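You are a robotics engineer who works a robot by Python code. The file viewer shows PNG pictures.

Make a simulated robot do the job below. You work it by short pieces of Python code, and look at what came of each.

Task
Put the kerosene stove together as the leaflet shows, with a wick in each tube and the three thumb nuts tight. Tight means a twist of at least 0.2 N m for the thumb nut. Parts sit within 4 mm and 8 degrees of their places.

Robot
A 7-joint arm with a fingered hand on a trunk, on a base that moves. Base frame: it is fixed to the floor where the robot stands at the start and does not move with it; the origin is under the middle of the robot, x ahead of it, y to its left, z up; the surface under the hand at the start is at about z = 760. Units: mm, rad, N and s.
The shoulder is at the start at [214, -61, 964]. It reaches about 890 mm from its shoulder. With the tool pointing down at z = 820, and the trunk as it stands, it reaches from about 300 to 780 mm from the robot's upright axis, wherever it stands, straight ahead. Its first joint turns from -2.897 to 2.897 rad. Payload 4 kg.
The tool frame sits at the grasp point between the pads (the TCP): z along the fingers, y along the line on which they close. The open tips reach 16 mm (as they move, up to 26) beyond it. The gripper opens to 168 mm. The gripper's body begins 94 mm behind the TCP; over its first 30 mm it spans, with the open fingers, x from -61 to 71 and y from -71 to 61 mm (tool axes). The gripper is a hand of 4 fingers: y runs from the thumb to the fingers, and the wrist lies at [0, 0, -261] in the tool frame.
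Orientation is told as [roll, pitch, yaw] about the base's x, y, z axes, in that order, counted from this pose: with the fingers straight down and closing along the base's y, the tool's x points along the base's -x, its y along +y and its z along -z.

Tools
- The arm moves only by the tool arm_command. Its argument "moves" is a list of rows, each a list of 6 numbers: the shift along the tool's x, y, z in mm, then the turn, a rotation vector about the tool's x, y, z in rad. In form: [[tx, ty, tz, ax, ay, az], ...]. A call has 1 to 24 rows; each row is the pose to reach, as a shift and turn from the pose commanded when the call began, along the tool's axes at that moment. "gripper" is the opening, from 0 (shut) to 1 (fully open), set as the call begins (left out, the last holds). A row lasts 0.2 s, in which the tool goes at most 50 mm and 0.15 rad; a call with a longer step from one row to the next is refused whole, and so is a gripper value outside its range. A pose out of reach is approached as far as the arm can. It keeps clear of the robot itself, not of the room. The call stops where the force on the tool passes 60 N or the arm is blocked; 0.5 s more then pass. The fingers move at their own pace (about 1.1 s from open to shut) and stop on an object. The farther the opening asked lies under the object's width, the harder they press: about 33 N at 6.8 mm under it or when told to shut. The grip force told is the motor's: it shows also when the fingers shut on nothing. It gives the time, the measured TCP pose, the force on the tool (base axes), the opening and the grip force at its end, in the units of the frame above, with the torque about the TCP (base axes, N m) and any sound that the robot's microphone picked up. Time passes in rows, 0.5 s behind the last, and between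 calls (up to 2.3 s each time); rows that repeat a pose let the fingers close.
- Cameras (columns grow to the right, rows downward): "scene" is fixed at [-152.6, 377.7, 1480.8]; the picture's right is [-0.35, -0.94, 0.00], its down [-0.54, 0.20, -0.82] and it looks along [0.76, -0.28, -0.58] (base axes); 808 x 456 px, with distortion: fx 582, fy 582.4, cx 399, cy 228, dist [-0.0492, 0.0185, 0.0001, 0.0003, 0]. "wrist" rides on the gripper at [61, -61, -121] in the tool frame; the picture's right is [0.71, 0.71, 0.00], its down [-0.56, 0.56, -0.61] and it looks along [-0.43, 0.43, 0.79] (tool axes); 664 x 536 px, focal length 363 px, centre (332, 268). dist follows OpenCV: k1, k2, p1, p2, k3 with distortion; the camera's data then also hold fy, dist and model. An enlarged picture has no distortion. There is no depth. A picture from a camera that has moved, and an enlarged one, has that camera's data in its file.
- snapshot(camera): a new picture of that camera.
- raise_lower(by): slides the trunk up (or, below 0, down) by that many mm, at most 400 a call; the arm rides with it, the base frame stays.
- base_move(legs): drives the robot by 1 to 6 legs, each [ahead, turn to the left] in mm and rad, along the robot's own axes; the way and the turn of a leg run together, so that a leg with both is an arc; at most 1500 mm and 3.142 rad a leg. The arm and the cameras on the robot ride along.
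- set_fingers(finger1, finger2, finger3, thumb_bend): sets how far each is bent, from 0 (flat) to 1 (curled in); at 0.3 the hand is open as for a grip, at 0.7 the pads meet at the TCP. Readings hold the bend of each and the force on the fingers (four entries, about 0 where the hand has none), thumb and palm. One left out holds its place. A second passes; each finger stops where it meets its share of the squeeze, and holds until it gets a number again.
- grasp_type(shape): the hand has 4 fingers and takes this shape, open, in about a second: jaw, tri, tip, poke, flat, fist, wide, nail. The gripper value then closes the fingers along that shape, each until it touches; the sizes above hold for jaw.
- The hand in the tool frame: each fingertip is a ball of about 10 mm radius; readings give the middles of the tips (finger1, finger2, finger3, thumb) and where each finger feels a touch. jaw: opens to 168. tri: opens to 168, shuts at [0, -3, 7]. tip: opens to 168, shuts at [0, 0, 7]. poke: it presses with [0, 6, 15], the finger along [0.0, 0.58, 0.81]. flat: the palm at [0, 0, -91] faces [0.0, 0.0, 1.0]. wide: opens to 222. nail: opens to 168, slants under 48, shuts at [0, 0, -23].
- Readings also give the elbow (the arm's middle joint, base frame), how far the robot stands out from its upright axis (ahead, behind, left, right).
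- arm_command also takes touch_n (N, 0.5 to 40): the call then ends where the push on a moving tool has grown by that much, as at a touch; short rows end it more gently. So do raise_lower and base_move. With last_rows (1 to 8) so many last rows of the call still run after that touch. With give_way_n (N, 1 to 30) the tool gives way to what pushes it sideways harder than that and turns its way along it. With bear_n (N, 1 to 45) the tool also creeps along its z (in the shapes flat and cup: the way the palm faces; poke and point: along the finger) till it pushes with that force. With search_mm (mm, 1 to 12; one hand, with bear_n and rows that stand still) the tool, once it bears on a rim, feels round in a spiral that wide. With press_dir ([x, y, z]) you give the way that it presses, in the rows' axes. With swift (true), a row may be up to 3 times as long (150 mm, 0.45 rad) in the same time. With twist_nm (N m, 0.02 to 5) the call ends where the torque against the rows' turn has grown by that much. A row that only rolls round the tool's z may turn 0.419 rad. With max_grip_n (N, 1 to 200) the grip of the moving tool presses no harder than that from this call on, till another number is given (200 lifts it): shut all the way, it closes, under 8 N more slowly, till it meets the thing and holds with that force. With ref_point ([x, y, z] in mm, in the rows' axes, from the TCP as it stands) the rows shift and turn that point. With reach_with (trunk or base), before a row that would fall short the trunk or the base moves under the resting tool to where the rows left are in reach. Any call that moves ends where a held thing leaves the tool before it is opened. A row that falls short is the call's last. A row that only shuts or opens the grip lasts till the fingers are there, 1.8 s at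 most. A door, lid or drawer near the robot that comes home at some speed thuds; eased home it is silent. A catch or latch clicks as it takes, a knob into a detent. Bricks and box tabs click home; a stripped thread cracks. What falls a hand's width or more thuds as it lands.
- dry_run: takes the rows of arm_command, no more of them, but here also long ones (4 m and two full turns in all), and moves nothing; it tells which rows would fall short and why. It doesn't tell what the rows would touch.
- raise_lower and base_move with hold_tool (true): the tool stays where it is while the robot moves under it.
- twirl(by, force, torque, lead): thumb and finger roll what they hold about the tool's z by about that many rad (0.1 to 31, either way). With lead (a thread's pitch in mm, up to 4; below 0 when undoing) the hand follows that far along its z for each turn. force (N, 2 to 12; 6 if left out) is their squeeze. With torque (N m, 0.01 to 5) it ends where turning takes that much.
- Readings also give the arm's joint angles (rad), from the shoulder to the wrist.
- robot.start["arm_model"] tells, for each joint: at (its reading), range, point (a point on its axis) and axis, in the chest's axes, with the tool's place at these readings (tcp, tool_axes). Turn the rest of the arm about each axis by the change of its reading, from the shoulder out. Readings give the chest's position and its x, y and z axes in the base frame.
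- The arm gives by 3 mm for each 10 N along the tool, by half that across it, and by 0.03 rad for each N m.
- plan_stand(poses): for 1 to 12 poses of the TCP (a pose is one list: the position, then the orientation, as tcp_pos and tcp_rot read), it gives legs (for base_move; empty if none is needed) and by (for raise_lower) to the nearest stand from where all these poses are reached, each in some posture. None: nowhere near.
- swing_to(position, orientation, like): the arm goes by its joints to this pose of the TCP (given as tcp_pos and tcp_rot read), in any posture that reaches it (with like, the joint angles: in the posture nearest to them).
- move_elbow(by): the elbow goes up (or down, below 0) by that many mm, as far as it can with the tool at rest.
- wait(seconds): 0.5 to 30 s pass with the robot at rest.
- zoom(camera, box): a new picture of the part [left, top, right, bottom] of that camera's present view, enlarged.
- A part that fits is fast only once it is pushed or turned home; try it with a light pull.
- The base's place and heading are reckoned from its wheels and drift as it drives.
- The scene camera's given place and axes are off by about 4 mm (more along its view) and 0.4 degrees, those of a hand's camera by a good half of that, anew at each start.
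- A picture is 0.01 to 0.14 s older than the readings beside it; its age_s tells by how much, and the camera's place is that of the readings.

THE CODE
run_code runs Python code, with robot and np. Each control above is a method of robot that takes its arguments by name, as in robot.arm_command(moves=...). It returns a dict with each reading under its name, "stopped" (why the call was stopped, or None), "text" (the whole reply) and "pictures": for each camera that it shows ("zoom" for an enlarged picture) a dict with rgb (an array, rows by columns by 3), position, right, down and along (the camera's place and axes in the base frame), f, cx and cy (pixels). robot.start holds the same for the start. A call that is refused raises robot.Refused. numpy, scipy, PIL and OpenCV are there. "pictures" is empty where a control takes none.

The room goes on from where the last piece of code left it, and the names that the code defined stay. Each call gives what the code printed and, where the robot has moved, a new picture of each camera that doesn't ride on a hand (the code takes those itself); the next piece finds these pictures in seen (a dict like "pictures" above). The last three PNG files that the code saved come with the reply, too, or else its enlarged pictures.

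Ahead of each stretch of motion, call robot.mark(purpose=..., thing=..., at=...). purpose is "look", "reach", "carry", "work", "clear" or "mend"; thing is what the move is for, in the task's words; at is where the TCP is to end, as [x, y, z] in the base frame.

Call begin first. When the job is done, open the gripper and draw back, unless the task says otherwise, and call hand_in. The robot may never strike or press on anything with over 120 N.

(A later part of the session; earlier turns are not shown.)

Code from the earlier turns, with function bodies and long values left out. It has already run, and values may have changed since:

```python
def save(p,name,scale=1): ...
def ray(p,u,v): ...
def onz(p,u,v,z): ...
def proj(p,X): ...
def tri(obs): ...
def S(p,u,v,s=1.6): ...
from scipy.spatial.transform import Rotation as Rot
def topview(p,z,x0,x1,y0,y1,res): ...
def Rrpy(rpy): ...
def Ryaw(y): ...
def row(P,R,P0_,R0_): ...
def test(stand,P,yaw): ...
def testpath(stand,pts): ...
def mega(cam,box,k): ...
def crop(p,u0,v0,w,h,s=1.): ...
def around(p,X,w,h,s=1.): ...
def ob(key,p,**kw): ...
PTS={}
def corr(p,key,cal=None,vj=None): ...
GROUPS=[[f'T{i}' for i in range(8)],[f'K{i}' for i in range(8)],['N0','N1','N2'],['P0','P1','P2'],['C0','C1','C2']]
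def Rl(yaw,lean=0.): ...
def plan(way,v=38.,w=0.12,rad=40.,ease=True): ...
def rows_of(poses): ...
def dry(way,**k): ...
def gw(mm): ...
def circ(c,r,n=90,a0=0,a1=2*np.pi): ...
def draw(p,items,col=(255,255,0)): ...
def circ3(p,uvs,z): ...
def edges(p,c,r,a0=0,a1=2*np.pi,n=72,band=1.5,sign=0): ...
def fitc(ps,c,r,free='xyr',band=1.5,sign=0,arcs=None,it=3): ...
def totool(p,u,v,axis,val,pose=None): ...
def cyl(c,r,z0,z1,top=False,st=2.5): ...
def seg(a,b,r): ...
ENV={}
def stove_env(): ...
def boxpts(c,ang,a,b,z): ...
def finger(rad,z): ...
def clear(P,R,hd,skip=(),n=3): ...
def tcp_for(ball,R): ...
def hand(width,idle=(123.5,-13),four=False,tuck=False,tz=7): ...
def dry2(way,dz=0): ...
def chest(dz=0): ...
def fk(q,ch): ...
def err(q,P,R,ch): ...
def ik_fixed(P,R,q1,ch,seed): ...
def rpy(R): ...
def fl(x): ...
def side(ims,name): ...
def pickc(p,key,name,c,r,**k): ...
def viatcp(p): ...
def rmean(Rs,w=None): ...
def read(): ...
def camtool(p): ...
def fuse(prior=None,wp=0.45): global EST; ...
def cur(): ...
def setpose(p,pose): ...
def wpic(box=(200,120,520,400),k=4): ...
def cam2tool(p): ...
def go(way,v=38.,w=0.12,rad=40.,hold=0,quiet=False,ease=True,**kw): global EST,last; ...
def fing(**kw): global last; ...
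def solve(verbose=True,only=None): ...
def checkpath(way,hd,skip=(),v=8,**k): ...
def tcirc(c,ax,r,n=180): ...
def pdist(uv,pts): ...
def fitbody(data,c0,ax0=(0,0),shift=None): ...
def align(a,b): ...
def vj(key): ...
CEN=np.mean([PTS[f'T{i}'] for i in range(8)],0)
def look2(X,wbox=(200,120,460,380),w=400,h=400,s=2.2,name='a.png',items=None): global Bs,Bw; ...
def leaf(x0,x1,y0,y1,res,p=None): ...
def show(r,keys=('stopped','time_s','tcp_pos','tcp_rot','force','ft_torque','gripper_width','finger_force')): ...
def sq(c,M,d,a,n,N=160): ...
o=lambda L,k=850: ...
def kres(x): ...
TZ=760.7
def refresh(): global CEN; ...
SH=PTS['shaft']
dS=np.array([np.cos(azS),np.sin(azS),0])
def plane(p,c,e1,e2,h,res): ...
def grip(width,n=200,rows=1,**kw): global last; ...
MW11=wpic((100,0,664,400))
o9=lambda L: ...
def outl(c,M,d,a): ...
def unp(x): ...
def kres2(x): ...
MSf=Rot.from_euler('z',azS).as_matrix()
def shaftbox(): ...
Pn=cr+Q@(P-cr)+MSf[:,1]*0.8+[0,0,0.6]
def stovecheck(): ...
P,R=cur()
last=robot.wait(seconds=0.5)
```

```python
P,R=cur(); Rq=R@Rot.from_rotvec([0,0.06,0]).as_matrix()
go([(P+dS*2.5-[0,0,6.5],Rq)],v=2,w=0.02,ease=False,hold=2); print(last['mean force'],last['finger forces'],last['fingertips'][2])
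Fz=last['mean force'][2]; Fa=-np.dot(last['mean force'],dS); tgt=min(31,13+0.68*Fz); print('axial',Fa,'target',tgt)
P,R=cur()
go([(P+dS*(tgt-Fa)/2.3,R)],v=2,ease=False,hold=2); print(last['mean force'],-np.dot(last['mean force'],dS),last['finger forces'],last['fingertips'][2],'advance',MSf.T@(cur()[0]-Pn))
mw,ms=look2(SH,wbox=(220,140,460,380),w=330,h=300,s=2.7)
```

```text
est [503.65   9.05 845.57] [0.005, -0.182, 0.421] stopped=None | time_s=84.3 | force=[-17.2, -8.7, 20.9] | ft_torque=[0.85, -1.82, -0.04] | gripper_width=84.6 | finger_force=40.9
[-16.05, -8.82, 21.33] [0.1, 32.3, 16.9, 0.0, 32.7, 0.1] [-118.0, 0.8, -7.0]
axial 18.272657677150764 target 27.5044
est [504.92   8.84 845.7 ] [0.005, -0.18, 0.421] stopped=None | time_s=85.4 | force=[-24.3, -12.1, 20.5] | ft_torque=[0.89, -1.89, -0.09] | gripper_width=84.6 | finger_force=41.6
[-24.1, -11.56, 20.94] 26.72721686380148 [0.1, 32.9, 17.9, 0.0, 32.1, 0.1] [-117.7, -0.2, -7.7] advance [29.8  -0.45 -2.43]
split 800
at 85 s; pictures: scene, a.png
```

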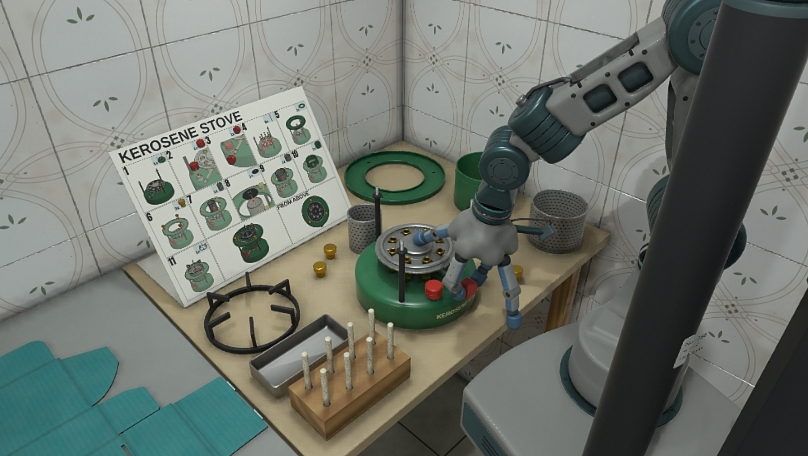

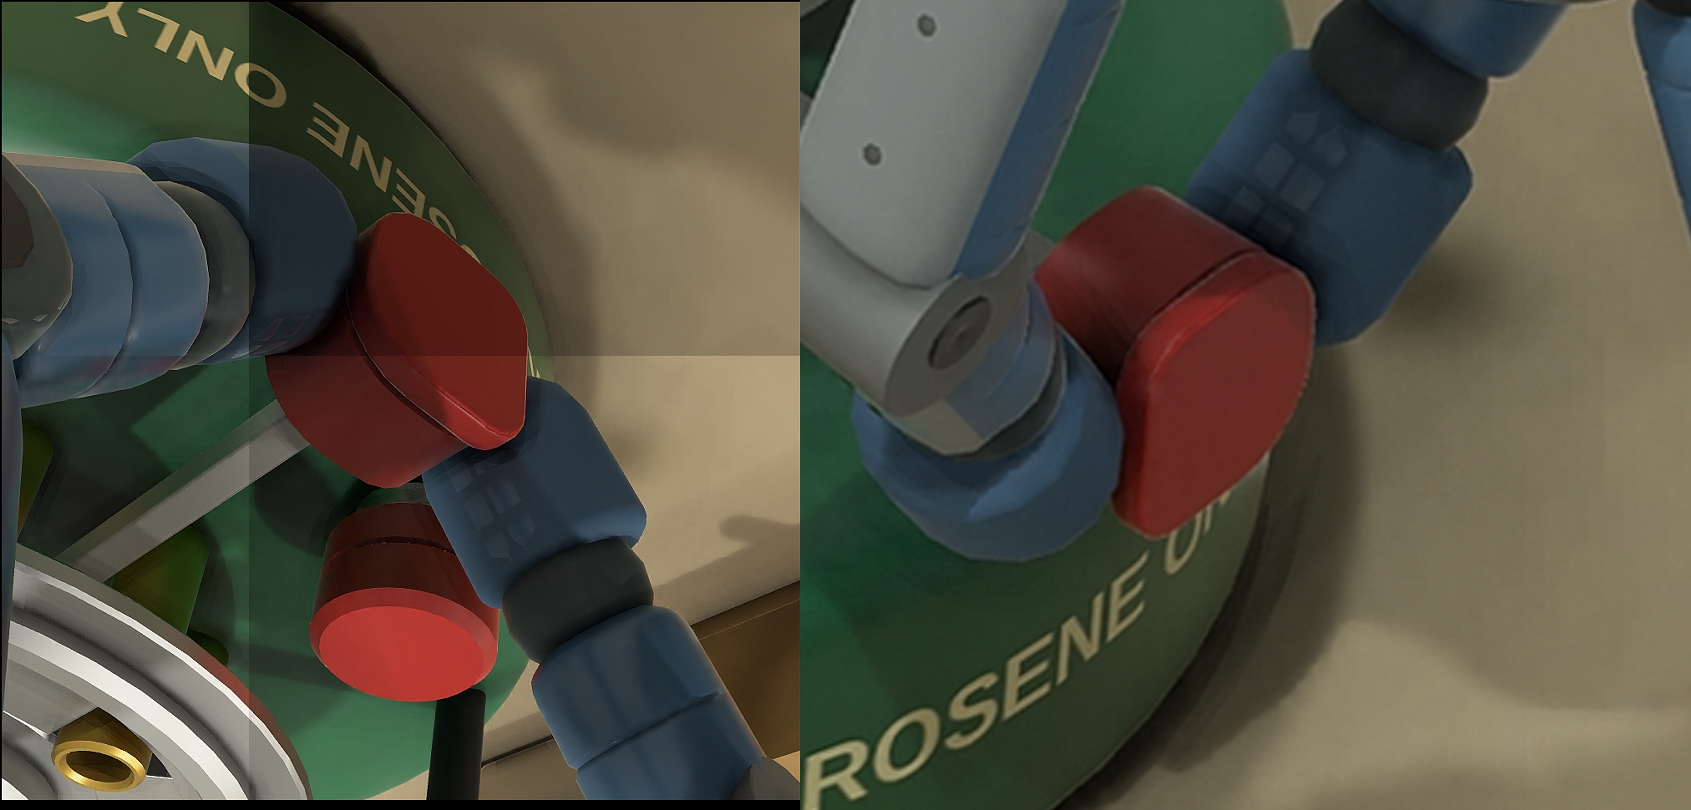

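```python
P,R=cur()
go([(P+dS*2.2-[0,0,2.2],R)],v=2,ease=False,hold=2); print(last['mean force'],-np.dot(last['mean force'],dS),last['finger forces'])
F=np.array(last['mean force']); Fa=-F@dS
robot.mark(purpose='clear',thing='knob',at=[495,5,960])
P,R=cur(); Rq=R@Rot.from_rotvec([0,-0.06,0]).as_matrix()
go([(P-dS*(Fa-9)/2.45+[0,0,F[2]/3.3-0.5],Rq)],v=4,w=0.03,ease=False,hold=1); print(last['force'],last['finger forces'])
grip(38,200)
mw,ms=look2(SH,wbox=(220,140,460,380),w=330,h=300,s=2.7)
```

```text
est [504.75   9.86 844.76] [0.005, -0.183, 0.422] stopped=None | time_s=86.3 | force=[-25.1, -13.6, 29.1] | ft_torque=[0.93, -1.94, -0.08] | gripper_width=84.6 | finger_force=43.3
[-26.09, -13.45, 28.72] 29.32874747597502 [0.0, 34.1, 18.4, 0.1, 34.6, 0.0]
est [503.64   8.76 844.89] [0.001, -0.2, 0.419] stopped=None | time_s=87.4 | force=[-5.7, -2.5, 2.8] | ft_torque=[0.18, -0.48, -0.02] | gripper_width=84.6 | finger_force=34.1
[-5.7, -2.5, 2.8] [0.1, 31.4, 5.7, 0.1, 31.2, 0.0]
stopped=None | time_s=88.7 | force=[-1.0, -0.6, 0.1] | gripper_width=37.3 | finger_force=0.0 | fingertips=[[122.7, -0.1, -11.4], [0.5, 28.0, 7.3], [-123.2, -0.9, -13. | finger forces=[0.0, 0.0, 0.1, 0.0, 0.0, 0.0]
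[[122.7, -0.1, -11.4], [0.5, 28.0, 7.3], [-123.2, -0.9, -13.2], [-0.3, -29.5, 7.0]] None
split 800
at 89 s; pictures: scene, a.png
```

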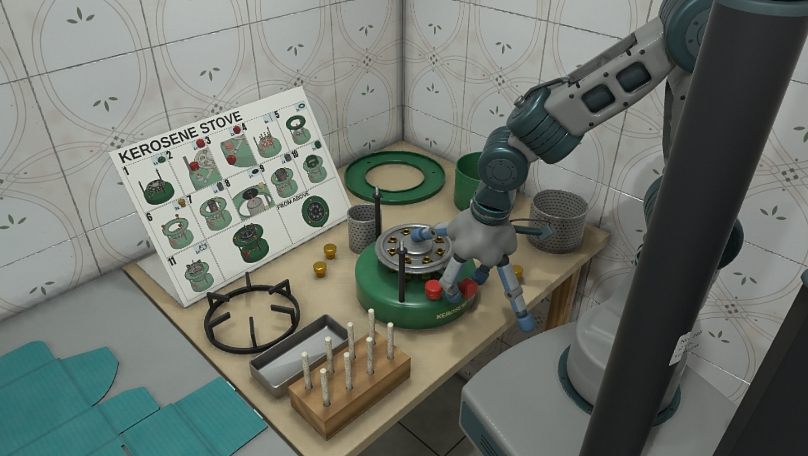

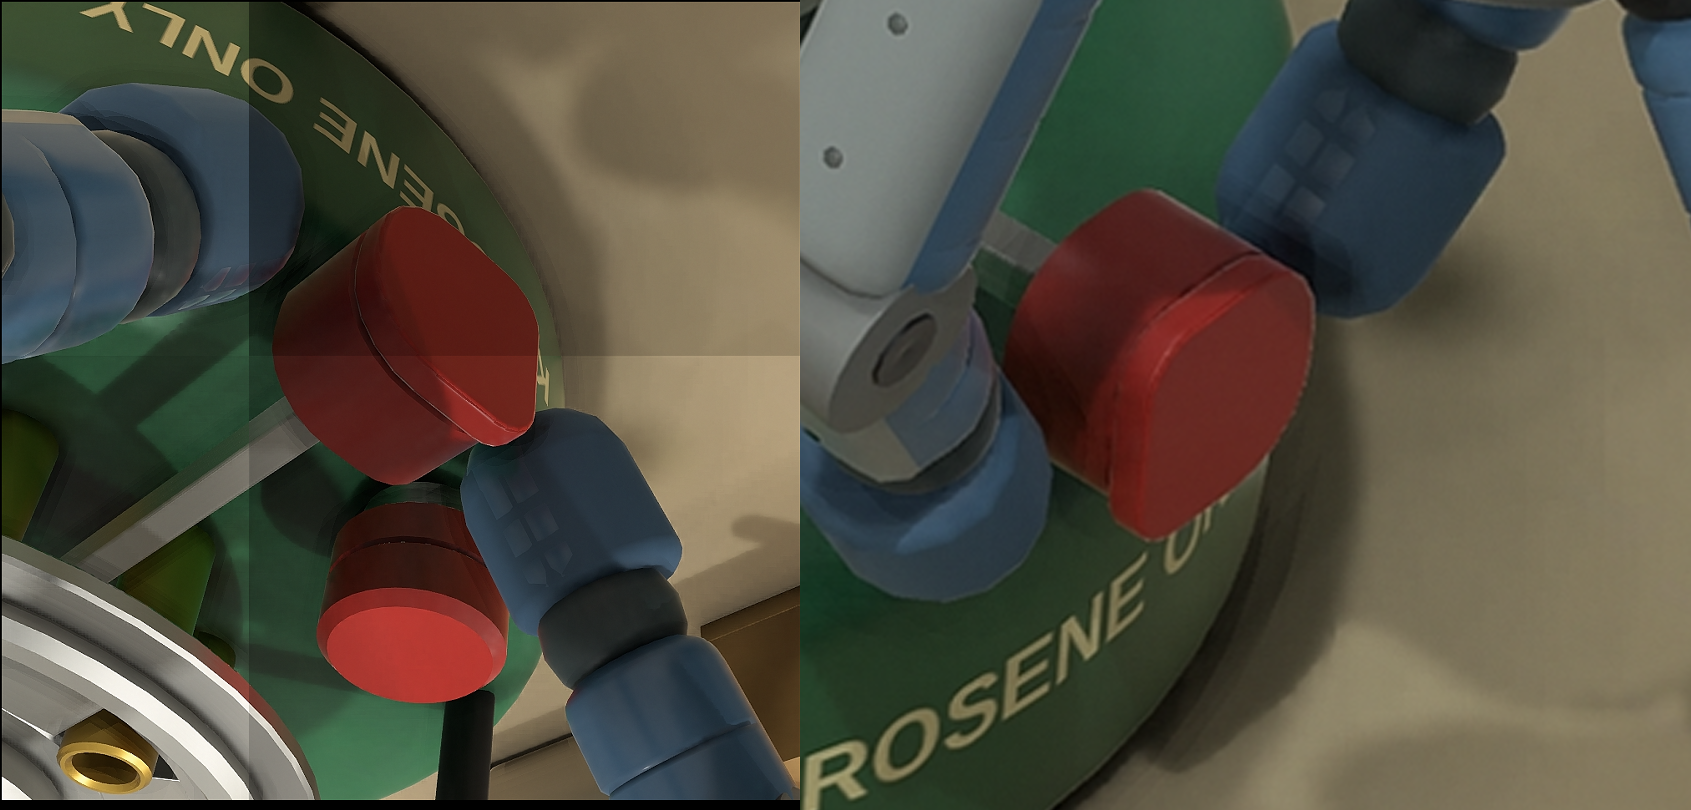

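```python
save(leaf(-82,80,135,225,0.1),'a.png'); save(leaf(-322,-160,48,138,0.1),'b.png'); save(leaf(-82,80,48,138,0.1),'c.png')
```

```text
at 89 s; pictures: a.png, b.png, c.png
```

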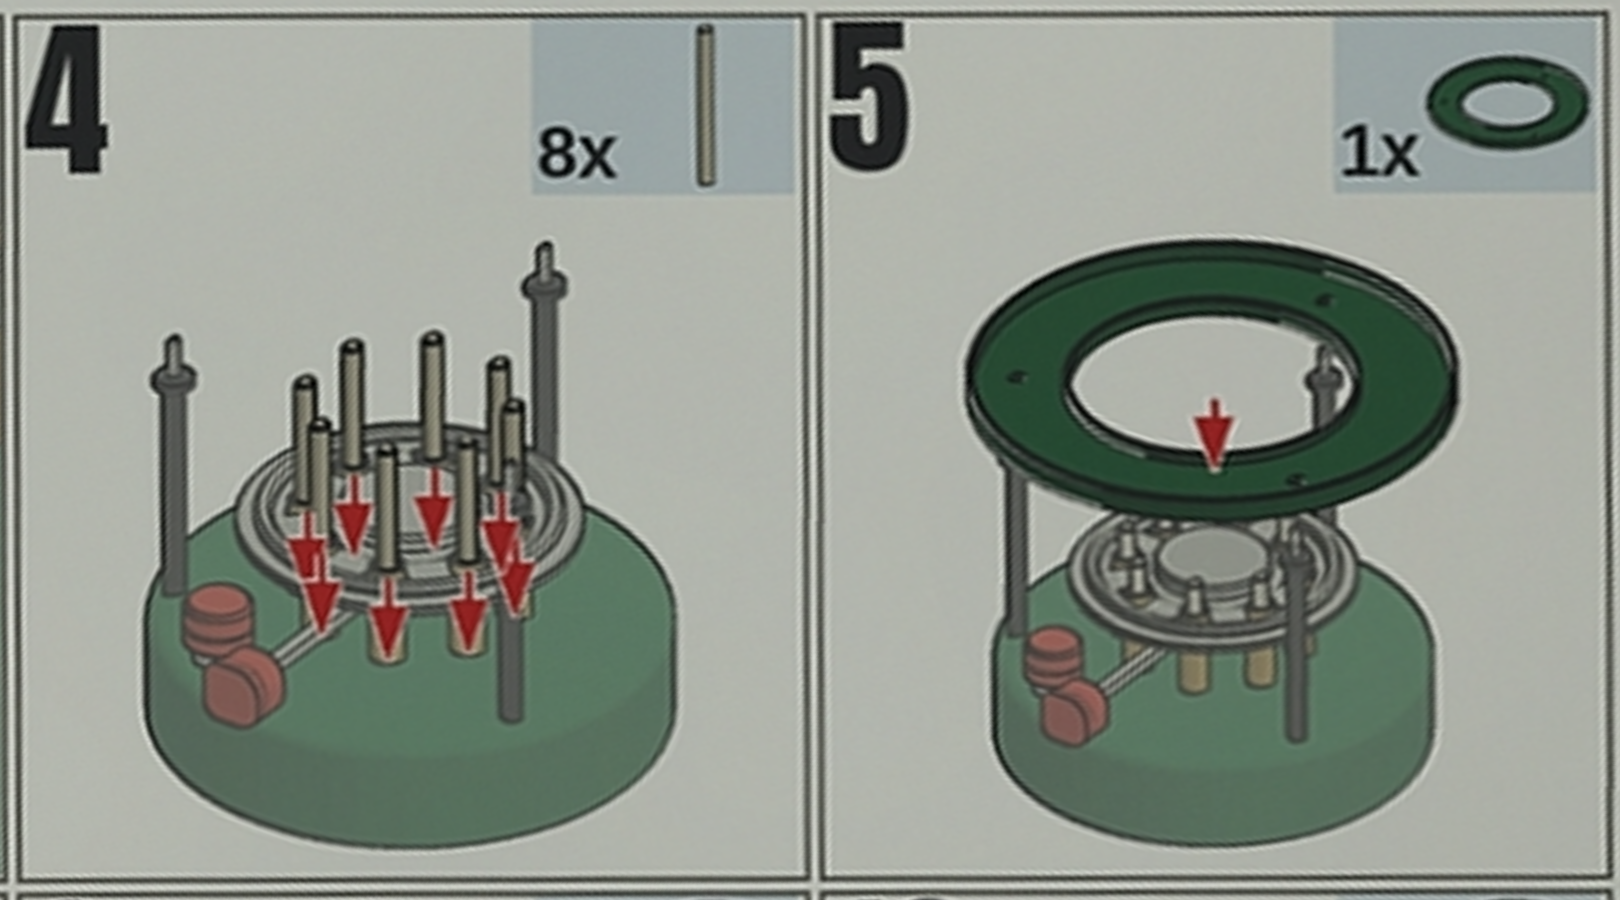

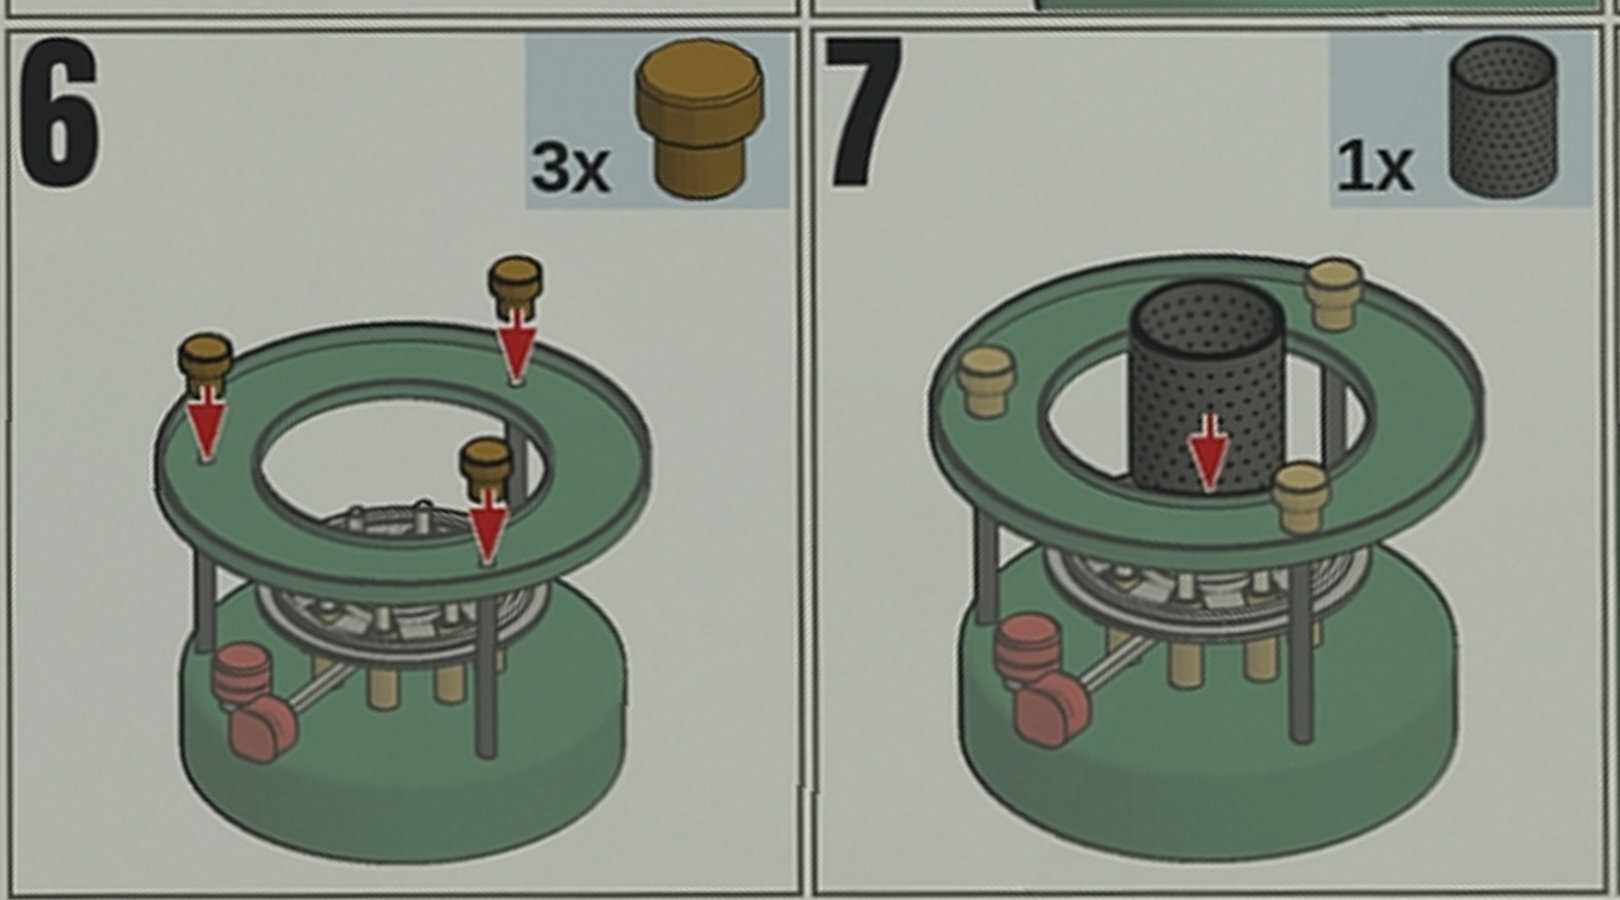

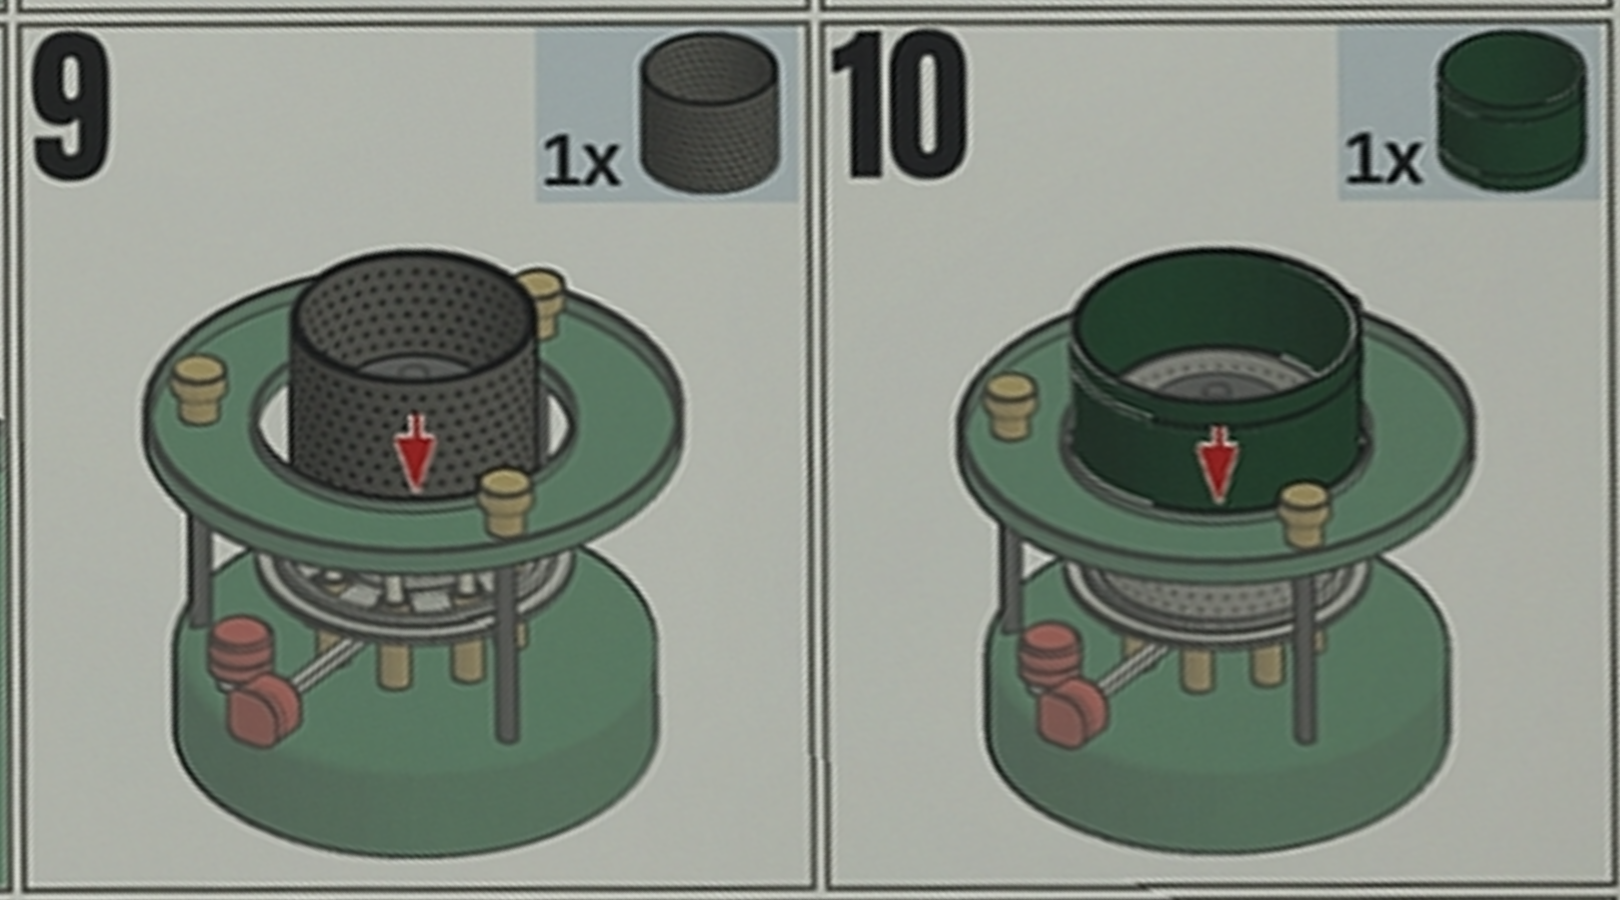

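```python
MS9=mega('scene',[360,180,495,330],6); q=corr(MS9,'S')
ST0={k:PTS[k].copy() for k in [f'T{i}' for i in range(8)]+['P0','P1','P2','C0','C1','C2','neck','shaft']}; CEN0=CEN.copy()
guess=dS*8
res_={}
for i in range(8):
    try:
        x,e,n=fitc(q,ST0[f'T{i}']+guess,5.3,band=1.5); res_[i]=x; print(i,x[:2]-ST0[f'T{i}'][:2],x[3].round(2),e,n)
    except Exception as ex: print(i,ex)
A=around(q,CEN+guess+[0,0,25],620,560,1.7); save(draw(A,[circ(x[:3],x[3],24) for x in res_.values()]+[ST0[k]+guess for k in ('P0','P1','P2')]),'a.png')
```

```text
0 [6.88 3.04] 5.11 0.07 72
1 [6.57 2.94] 5.14 0.06 72
2 [6.75 2.82] 5.13 0.06 72
3 [6.44 2.71] 5.07 0.09 60
4 [6.5  2.84] 5.12 0.11 72
5 [6.56 3.11] 5.15 0.07 72
6 [6.97 2.78] 5.09 0.06 72
7 [8.   3.92] 3.68 0.22 49
at 89 s; pictures: a.png
```

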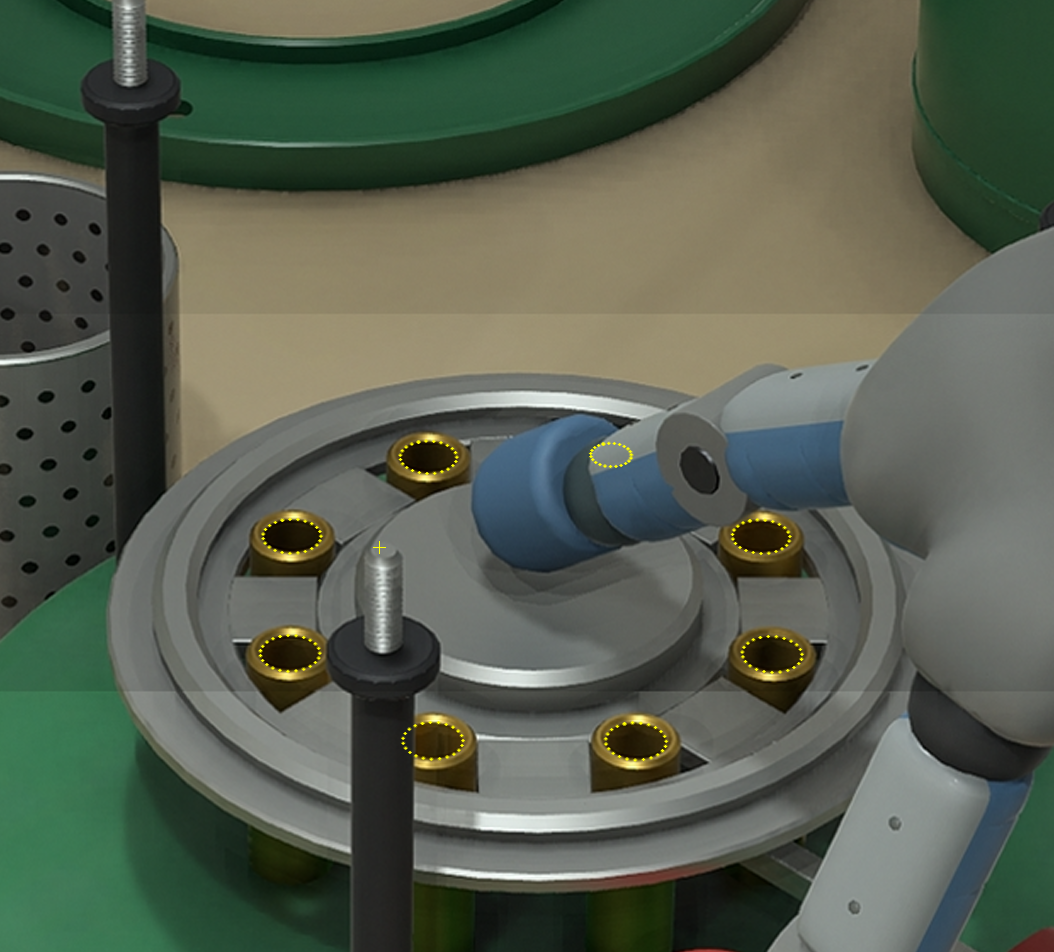

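```python
SHIFT=np.array([6.55,2.9,0])
for i in range(8): PTS[f'U{i}']=ST0[f'T{i}']+SHIFT
for i in range(3): PTS[f'Q{i}']=ST0[f'P{i}']+SHIFT
for i in range(7):
    if i!=3: ob('S',MS9,**{f'U{i}':tuple(proj(q,res_[i][:3]))})
GROUPS[0]=GROUPS[0]+[f'U{i}' for i in range(8)]; GROUPS[3]=GROUPS[3]+['Q0','Q1','Q2']
def refresh():
    global CEN
    CEN=np.mean([PTS[f'U{i}'] for i in range(8)],0); z=CEN[2]; d=CEN-np.mean([PTS[f'T{i}'] for i in range(8)],0)
    ENV['tank']=cyl(CEN,113,TZ,818,True,4); ENV['plate']=cyl(CEN,74,z-7,z-4,True); ENV['boss']=cyl(CEN,29.5,z-4,z+5,True); ENV['rib']=cyl(CEN,64,z-4,z+1,58)
    ENV['tubes']=np.concatenate([cyl(PTS[f'U{i}'],7.3,850,z,5) for i in range(8)])
    for i in range(3): c=PTS[f'Q{i}']; ENV[f'post{i}']=np.concatenate([cyl(c,5,815,c[2]-22),cyl(c,9,c[2]-23,c[2]-18,True),cyl(c,3,c[2]-18,c[2])])
    ENV['shaft']=seg([CEN[0],CEN[1],PTS['shaft'][2]],PTS['shaft']+d,4.5); ENV['cap']=cyl(PTS['neck']+d,14.8,825,844.5,True); ENV['knob']=cyl(PTS['shaft']+d+dS*4,17,823,852,True)
refresh()
def ranges(ok,ys):
    out=[];st=None
    for y,o in zip(list(ys)+[999],list(ok)+[False]):
        if o and st is None: st=y
        if not o and st is not None: out.append((int(st),int(pv))); st=None
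        pv=y
    return out
ys=np.arange(-180,100,5)
HG=hand(4,idle=(98,4.6)); HO=hand(18)
for i in range(8): ENV[f'W{i}']=cyl(PTS[f'U{i}'],4,863,883,True)
def cl(P,yd,skip): 
    R=Ryaw(np.radians(yd)); return min(clear(np.array(P)+[0,0,dz],R,h,skip,n=1)[0][0] for h in (HG,HO) for dz in (0,30,55))
CT={}
for i in range(8):
    P=PTS[f'U{i}']+[0,0,19+6+2]; CT[i]=np.array([cl(P,y,(f'W{i}',)) for y in ys]); print('tube',i,np.degrees(np.arctan2(*(PTS[f'U{i}']-CEN)[[1,0]])).round(),ranges(CT[i]>5,ys),CT[i].max())
for i in range(8): del ENV[f'W{i}']
CK={}
for i in range(8):
    P=PTS[f'K{i}']+[0,0,2]; CK[i]=np.array([cl(P,y,(f'K{i}',)) for y in ys]); print('wick',i,PTS[f'K{i}'],ranges(CK[i]>7,ys),CK[i].max())
```

```text
tube 0 2.0 [] 4.1
tube 1 47.0 [] 4.2
tube 2 92.0 [] 4.2
tube 3 137.0 [] 4.0
tube 4 -178.0 [] 4.2
tube 5 -132.0 [] 4.3
tube 6 -88.0 [] 4.0
tube 7 -43.0 [] 4.3
wick 0 [429.09 175.49 874.81] [(-180, -180), (-130, -110), (-15, 0), (50, 70)] 14.7
wick 1 [411.65 213.73 874.8 ] [(-180, -180), (-130, -110), (-40, 0), (50, 70)] 15.2
wick 2 [394.34 251.8  874.8 ] [(-180, -180), (-130, -90), (-25, 0), (50, 90)] 15.3
wick 3 [376.79 290.01 874.78] [(-180, -180), (-130, -90), (-25, 0), (50, 90)] 15.6
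wick 4 [467.11 193.04 874.88] [(-180, -180), (-130, -90), (-25, 0), (50, 90)] 15.6
wick 5 [449.92 231.13 874.82] [(-180, -180), (-130, -90), (-25, 0), (50, 90)] 15.5
wick 6 [432.44 269.25 874.8 ] [(-180, -180), (-130, -110), (-40, 0), (50, 70)] 15.4
wick 7 [414.92 307.38 874.77] [(-180, -180), (-130, -110), (-40, 0), (50, 70)] 15.5
at 89 s; pictures: none, as the robot has not moved
```

```python
for i in range(8): ENV[f'W{i}']=cyl(PTS[f'U{i}'],4,863,883,True)
for i in range(8):
    P=PTS[f'U{i}']+[0,0,19+6+2]; CT[i]=np.array([cl(P,y,(f'W{i}','boss','rib','tubes','plate')) for y in ys]); print('tube',i,np.degrees(np.arctan2(*(PTS[f'U{i}']-CEN)[[1,0]])).round(),ranges(CT[i]>6,ys),ranges(CT[i]>11,ys),CT[i].max())
for i in range(8): del ENV[f'W{i}']
```

```text
tube 0 2.0 [(-100, -75), (80, 95)] [(-100, -80), (80, 95)] 16.5
tube 1 47.0 [(-55, -30)] [(-50, -30)] 16.5
tube 2 92.0 [(-165, -145), (-30, -30), (15, 35)] [(-160, -160), (20, 20)] 11.5
tube 3 137.0 [(-160, -150), (20, 30)] [] 10.0
tube 4 -178.0 [(-120, -85), (60, 95)] [(-105, -90), (75, 90)] 16.1
tube 5 -132.0 [(-45, -10)] [(-40, -25)] 16.4
tube 6 -88.0 [(-160, -150), (20, 30)] [] 10.0
tube 7 -43.0 [(-165, -145), (-100, -100), (15, 35), (80, 80)] [(-150, -150), (30, 30)] 11.6
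at 89 s; pictures: none, as the robot has not moved
```

```python
P,R=cur(); Rw=Ryaw(np.radians(-5)); K=PTS['K4']; PW=K+[0,0,1.0]
way=[(P+[-3,-1,45],R),([505,20,980],Rl(0.3,0.08)),([480,150,980],Rw),(PW+[0,0,70],Rw),(PW+[0,0,30],Rw)]
checkpath(way,hand(32),skip=('knob',)); dry(way+[(PW,Rw)])
robot.mark(purpose='clear',thing='knob',at=[505,20,960])
go(way[:1],quiet=True,ease=False,v=25)
robot.mark(purpose='reach',thing='wick',at=fl(PW))
go(way[1:],gripper=gw(20)); print(last['fingertips'],last['joint angles'])
MW13=wpic((150,60,560,420)); save(draw(corr(MW13,'Wx'),[PTS[f'K{i}'] for i in range(8)]),'a.png',0.7)
MS10=mega('scene',[400,250,535,326],6); save(around(corr(MS10,'S'),SH,420,300,2.6),'b.png')
```

```text
clearance {'boss': (8.9, 'f3', [504.0, 9.0, 853.0]), 'shaft': (10.8, 'f2', [504.0, 9.0, 853.0])}
every row is in reach
est [466.83 193.57 907.02] [-0.0, 0.0, -0.084] stopped=None | time_s=92.2 | force=[0.3, -0.1, -0.3] | ft_torque=[-0.02, 0.0, 0.01] | gripper_width=19.6 | finger_force=0.1
[[123.5, 0.3, -12.1], [0.8, 18.8, 6.1], [-123.8, -0.4, -12.7], [-0.2, -19.5, 6.8]] [0.834, -1.97, 0.358, 1.721, 0.0, 1.063, -0.208]
at 92 s; pictures: scene, a.png, b.png
```

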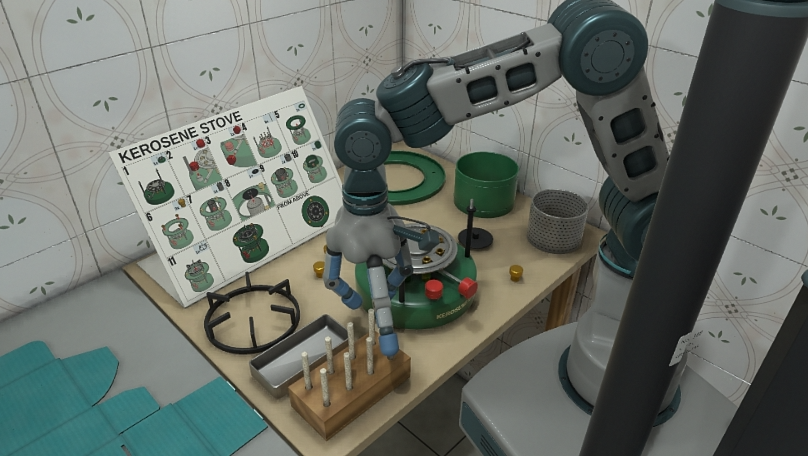

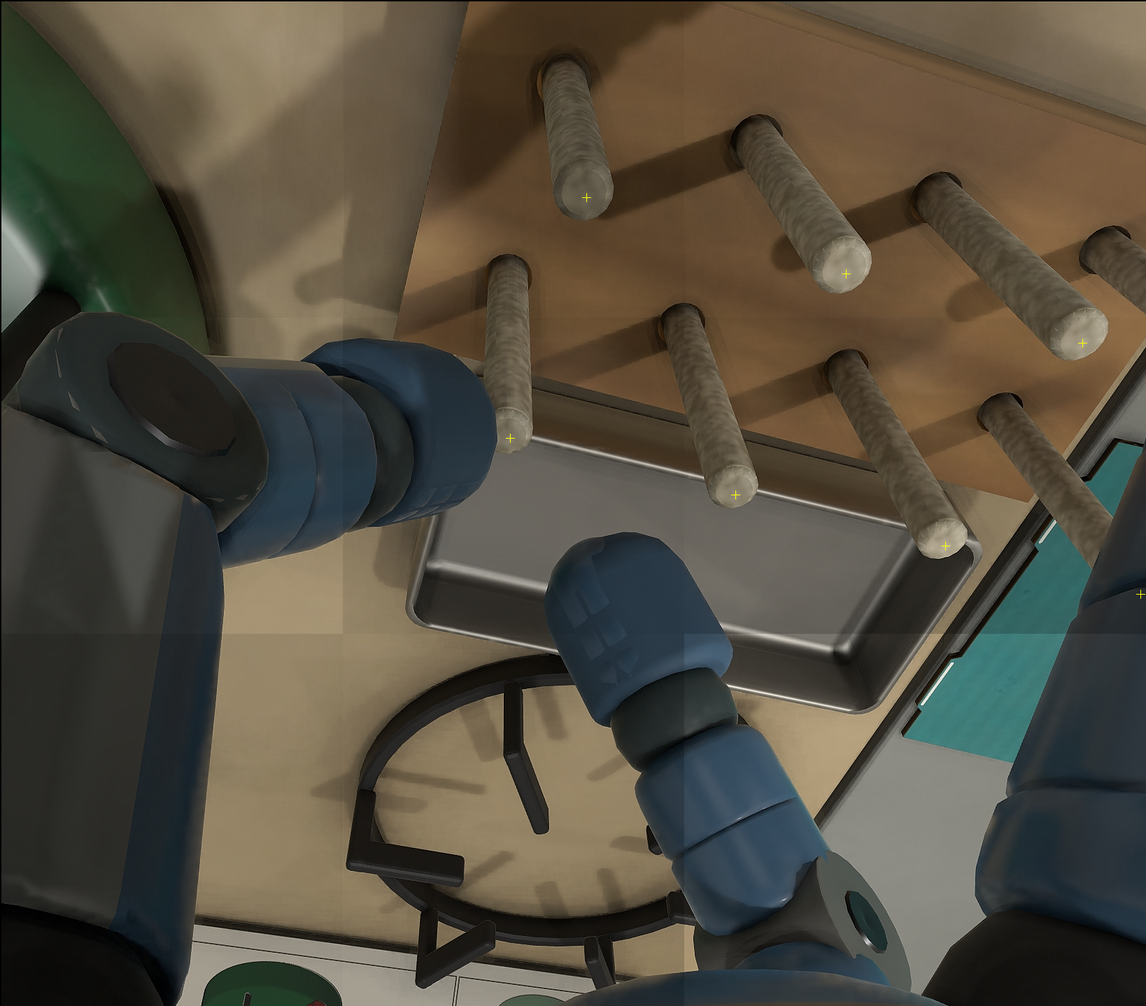

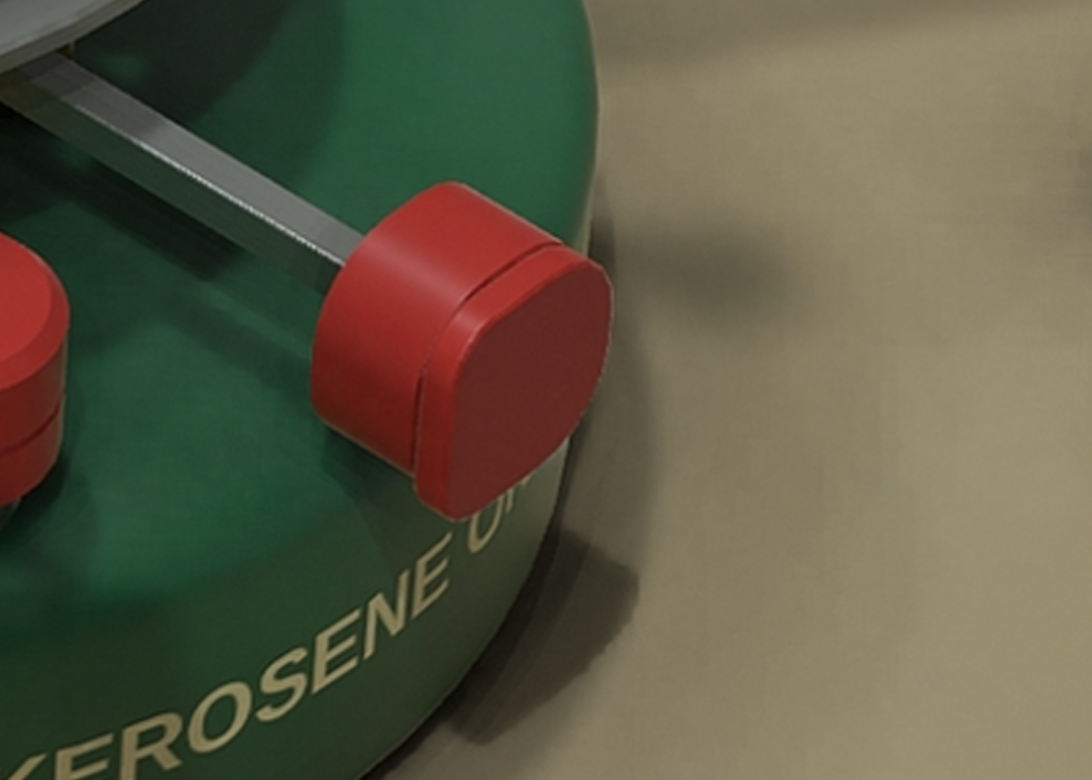

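```python
ob('W13',MW13,**{k:(u/.7,v/.7) for k,(u,v) in dict(K0=(584,189),K1=(842,264),K2=(1078,333),K4=(511,430),K5=(733,486),K6=(941,539)).items()})
def tubes(p,key,pre='U',idx=range(8),add=True,lim=0.07,vb=True):
    """fit the tubes' bores in a hand picture; gives their mean offset from the model"""
    q=corr(p,key); out={}
    for i in idx:
        c=PTS[f'{pre}{i}']; u,v=proj(q,c)
        if not(50<u<q['rgb'].shape[1]-50 and 50<v<q['rgb'].shape[0]-50): continue
        best=None
        for d in ([0,0],[1.2,0],[-1.2,0],[0,1.2],[0,-1.2]):
            try: x,e,n=fitc(q,c+[*d,0],5.15,band=1.2,sign=1)
            except Exception: continue
            if n>=62 and 4.85<x[3]<5.6 and e<lim and (best is None or e<best[1]): best=(x,e,n)
            if best is not None and best[1]<0.04: break
        if best:
            out[i]=best[0][:3]-c
            if vb: print(i,out[i][:2],best[0][3].round(2),best[1:],end='; ')
            if add: ob(key,p,**{f'{pre}{i}':tuple(proj(q,best[0][:3]))})
    if vb: print()
    return out
tubes(MW11,'W11','T')
solve(only=['K4','U0','Q1','cap']); refresh()
K=PTS['K4']-vj('W13'); PW=K+[0,0,1.0]
go([(PW,Rw)],v=18)
grip(0,8)
MW14=wpic((240,100,440,340)); save(MW14,'a.png')
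```

```text
CAL {'S': array([ 5.09,  4.87, -5.32,  8.59, -7.45, -6.38]), 'W': array([-0.33, -2.79, -0.73, -2.23, -0.71, -2.08]), 'O': array([-2.06, -4.21,  9.23])} sd [1.93 2.14 1.94 1.2  1.69 1.61 0.85 1.68 1.35 1.71 1.53 1.38] cost 31.2
S None {'shaft': 0.35}
O0 [-0.01 -0.02 -0.07 -0.03 -0.19  0.04] {'T5': 0.48, 'T6': 0.31, 'shaft': 0.34}
W1 [-0.48  0.12  0.12  0.27  0.12 -0.01] {}
W13 [ 0.09  0.37  1.12  0.28 -0.01 -0.02] {'K4': 0.32}
W2 [ 0.07  0.08 -0.27  0.11 -0.06 -0.12] {}
W3 [-0.14  0.15 -0.33 -0.21  0.18  0.24] {}
W4 [-0.11 -0.28 -0.12 -0.09  0.06 -0.06] {}
W5 [-0.05  0.07 -0.04  0.01  0.02  0.02] {}
W8 [ 0.78 -0.52 -0.09 -0.23 -0.06 -0.19] {'T2': 0.39}
K4 [466.41 193.05 874.27] [0.98 0.96 2.06]
U0 [659.58  64.14 862.63] [0.95 0.97 2.05]
cap [812.88 -91.03 780.3 ] [1.24 0.93 2.21]
est [466.6  192.23 873.52] [0.001, 0.002, -0.092] stopped=None | time_s=93.5 | force=[0.0, 0.7, -0.1] | ft_torque=[0.02, -0.02, 0.03] | gripper_width=19.6 | finger_force=0.1
stopped=None | time_s=95.1 | force=[0.2, 0.4, -0.4] | gripper_width=5.5 | finger_force=8.4 | fingertips=[[110.1, 0.0, -2.0], [-0.1, 11.0, 7.4], [-111.3, 0.0, -2.6], | finger forces=[0.0, 7.4, 0.0, 0.1, 7.5, 0.0]
[[110.1, 0.0, -2.0], [-0.1, 11.0, 7.4], [-111.3, 0.0, -2.6], [0.5, -12.5, 5.8]] [None, [-2.0, 4.3, 6.4], None, [-1.3, -4.9, 6.5]]
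at 95 s; pictures: scene, a.png
```

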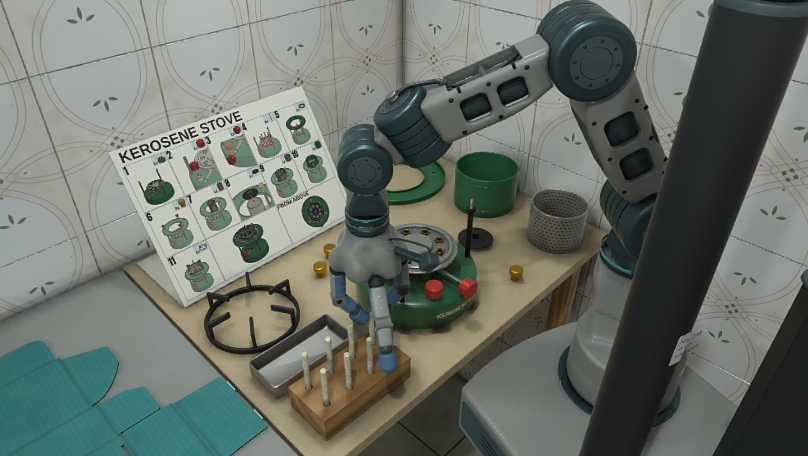

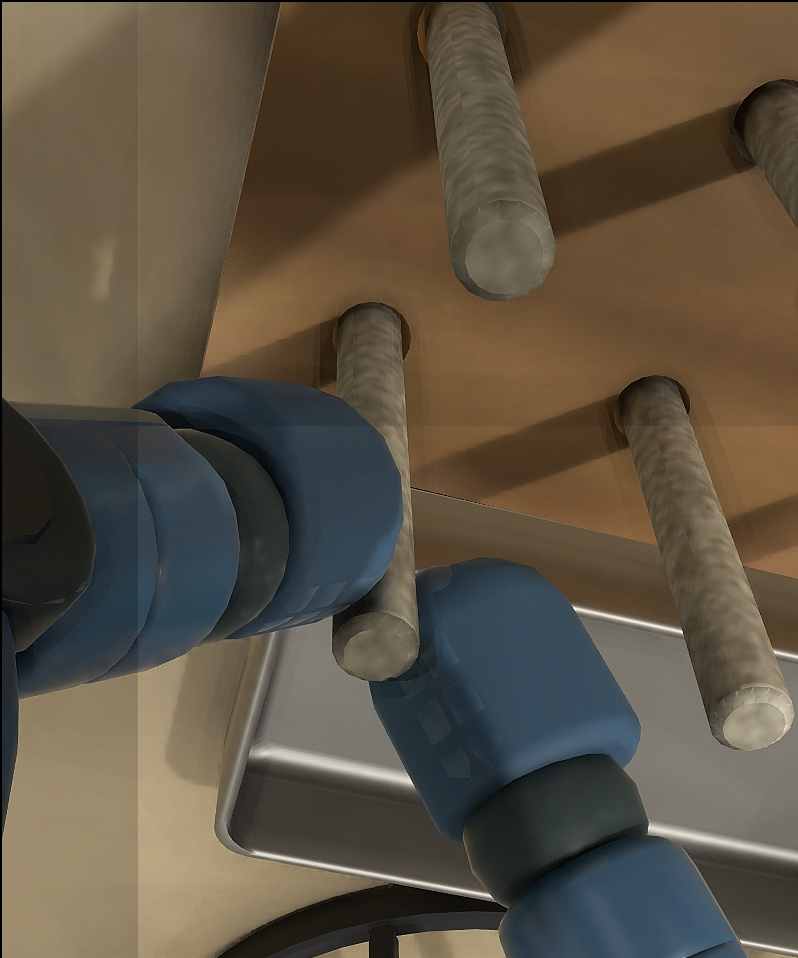

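```python
P,R=cur(); GZ=P[2]; U=PTS['U2']; Ru=Ryaw(np.radians(21))
robot.mark(purpose='carry',thing='wick',at=fl(U+[0,0,25]))
go([(P+[0,0,45],Rw)],v=22,quiet=True,ease=False)
go([([P[0],P[1],995],Rw),([560,165,995],Ryaw(0.2)),([U[0],U[1],990],Ru)],rad=30); print(last['fingertips'],last['finger forces'])
MW15=wpic((240,20,440,340)); MS11=mega('scene',[350,160,485,290],6)
print(side([crop(MW15,0,0,800,1280,.8),around(corr(MS11,'S'),U+[0,0,55],400,520,1.95)],'a.png'))
```

```text
est [611.3  109.7  992.33] [-0.001, 0.003, 0.375] stopped=None | time_s=98.2 | force=[0.3, 0.1, 0.4] | ft_torque=[0.02, 0.04, 0.04] | gripper_width=5.0 | finger_force=8.1
[[96.9, 0.1, 5.3], [0.9, 11.0, 6.2], [-97.0, -0.5, 5.0], [0.5, -12.5, 5.8]] [0.0, 7.4, 0.1, 0.1, 7.5, 0.1]
[   0  640 1420]
at 98 s; pictures: scene, a.png
```

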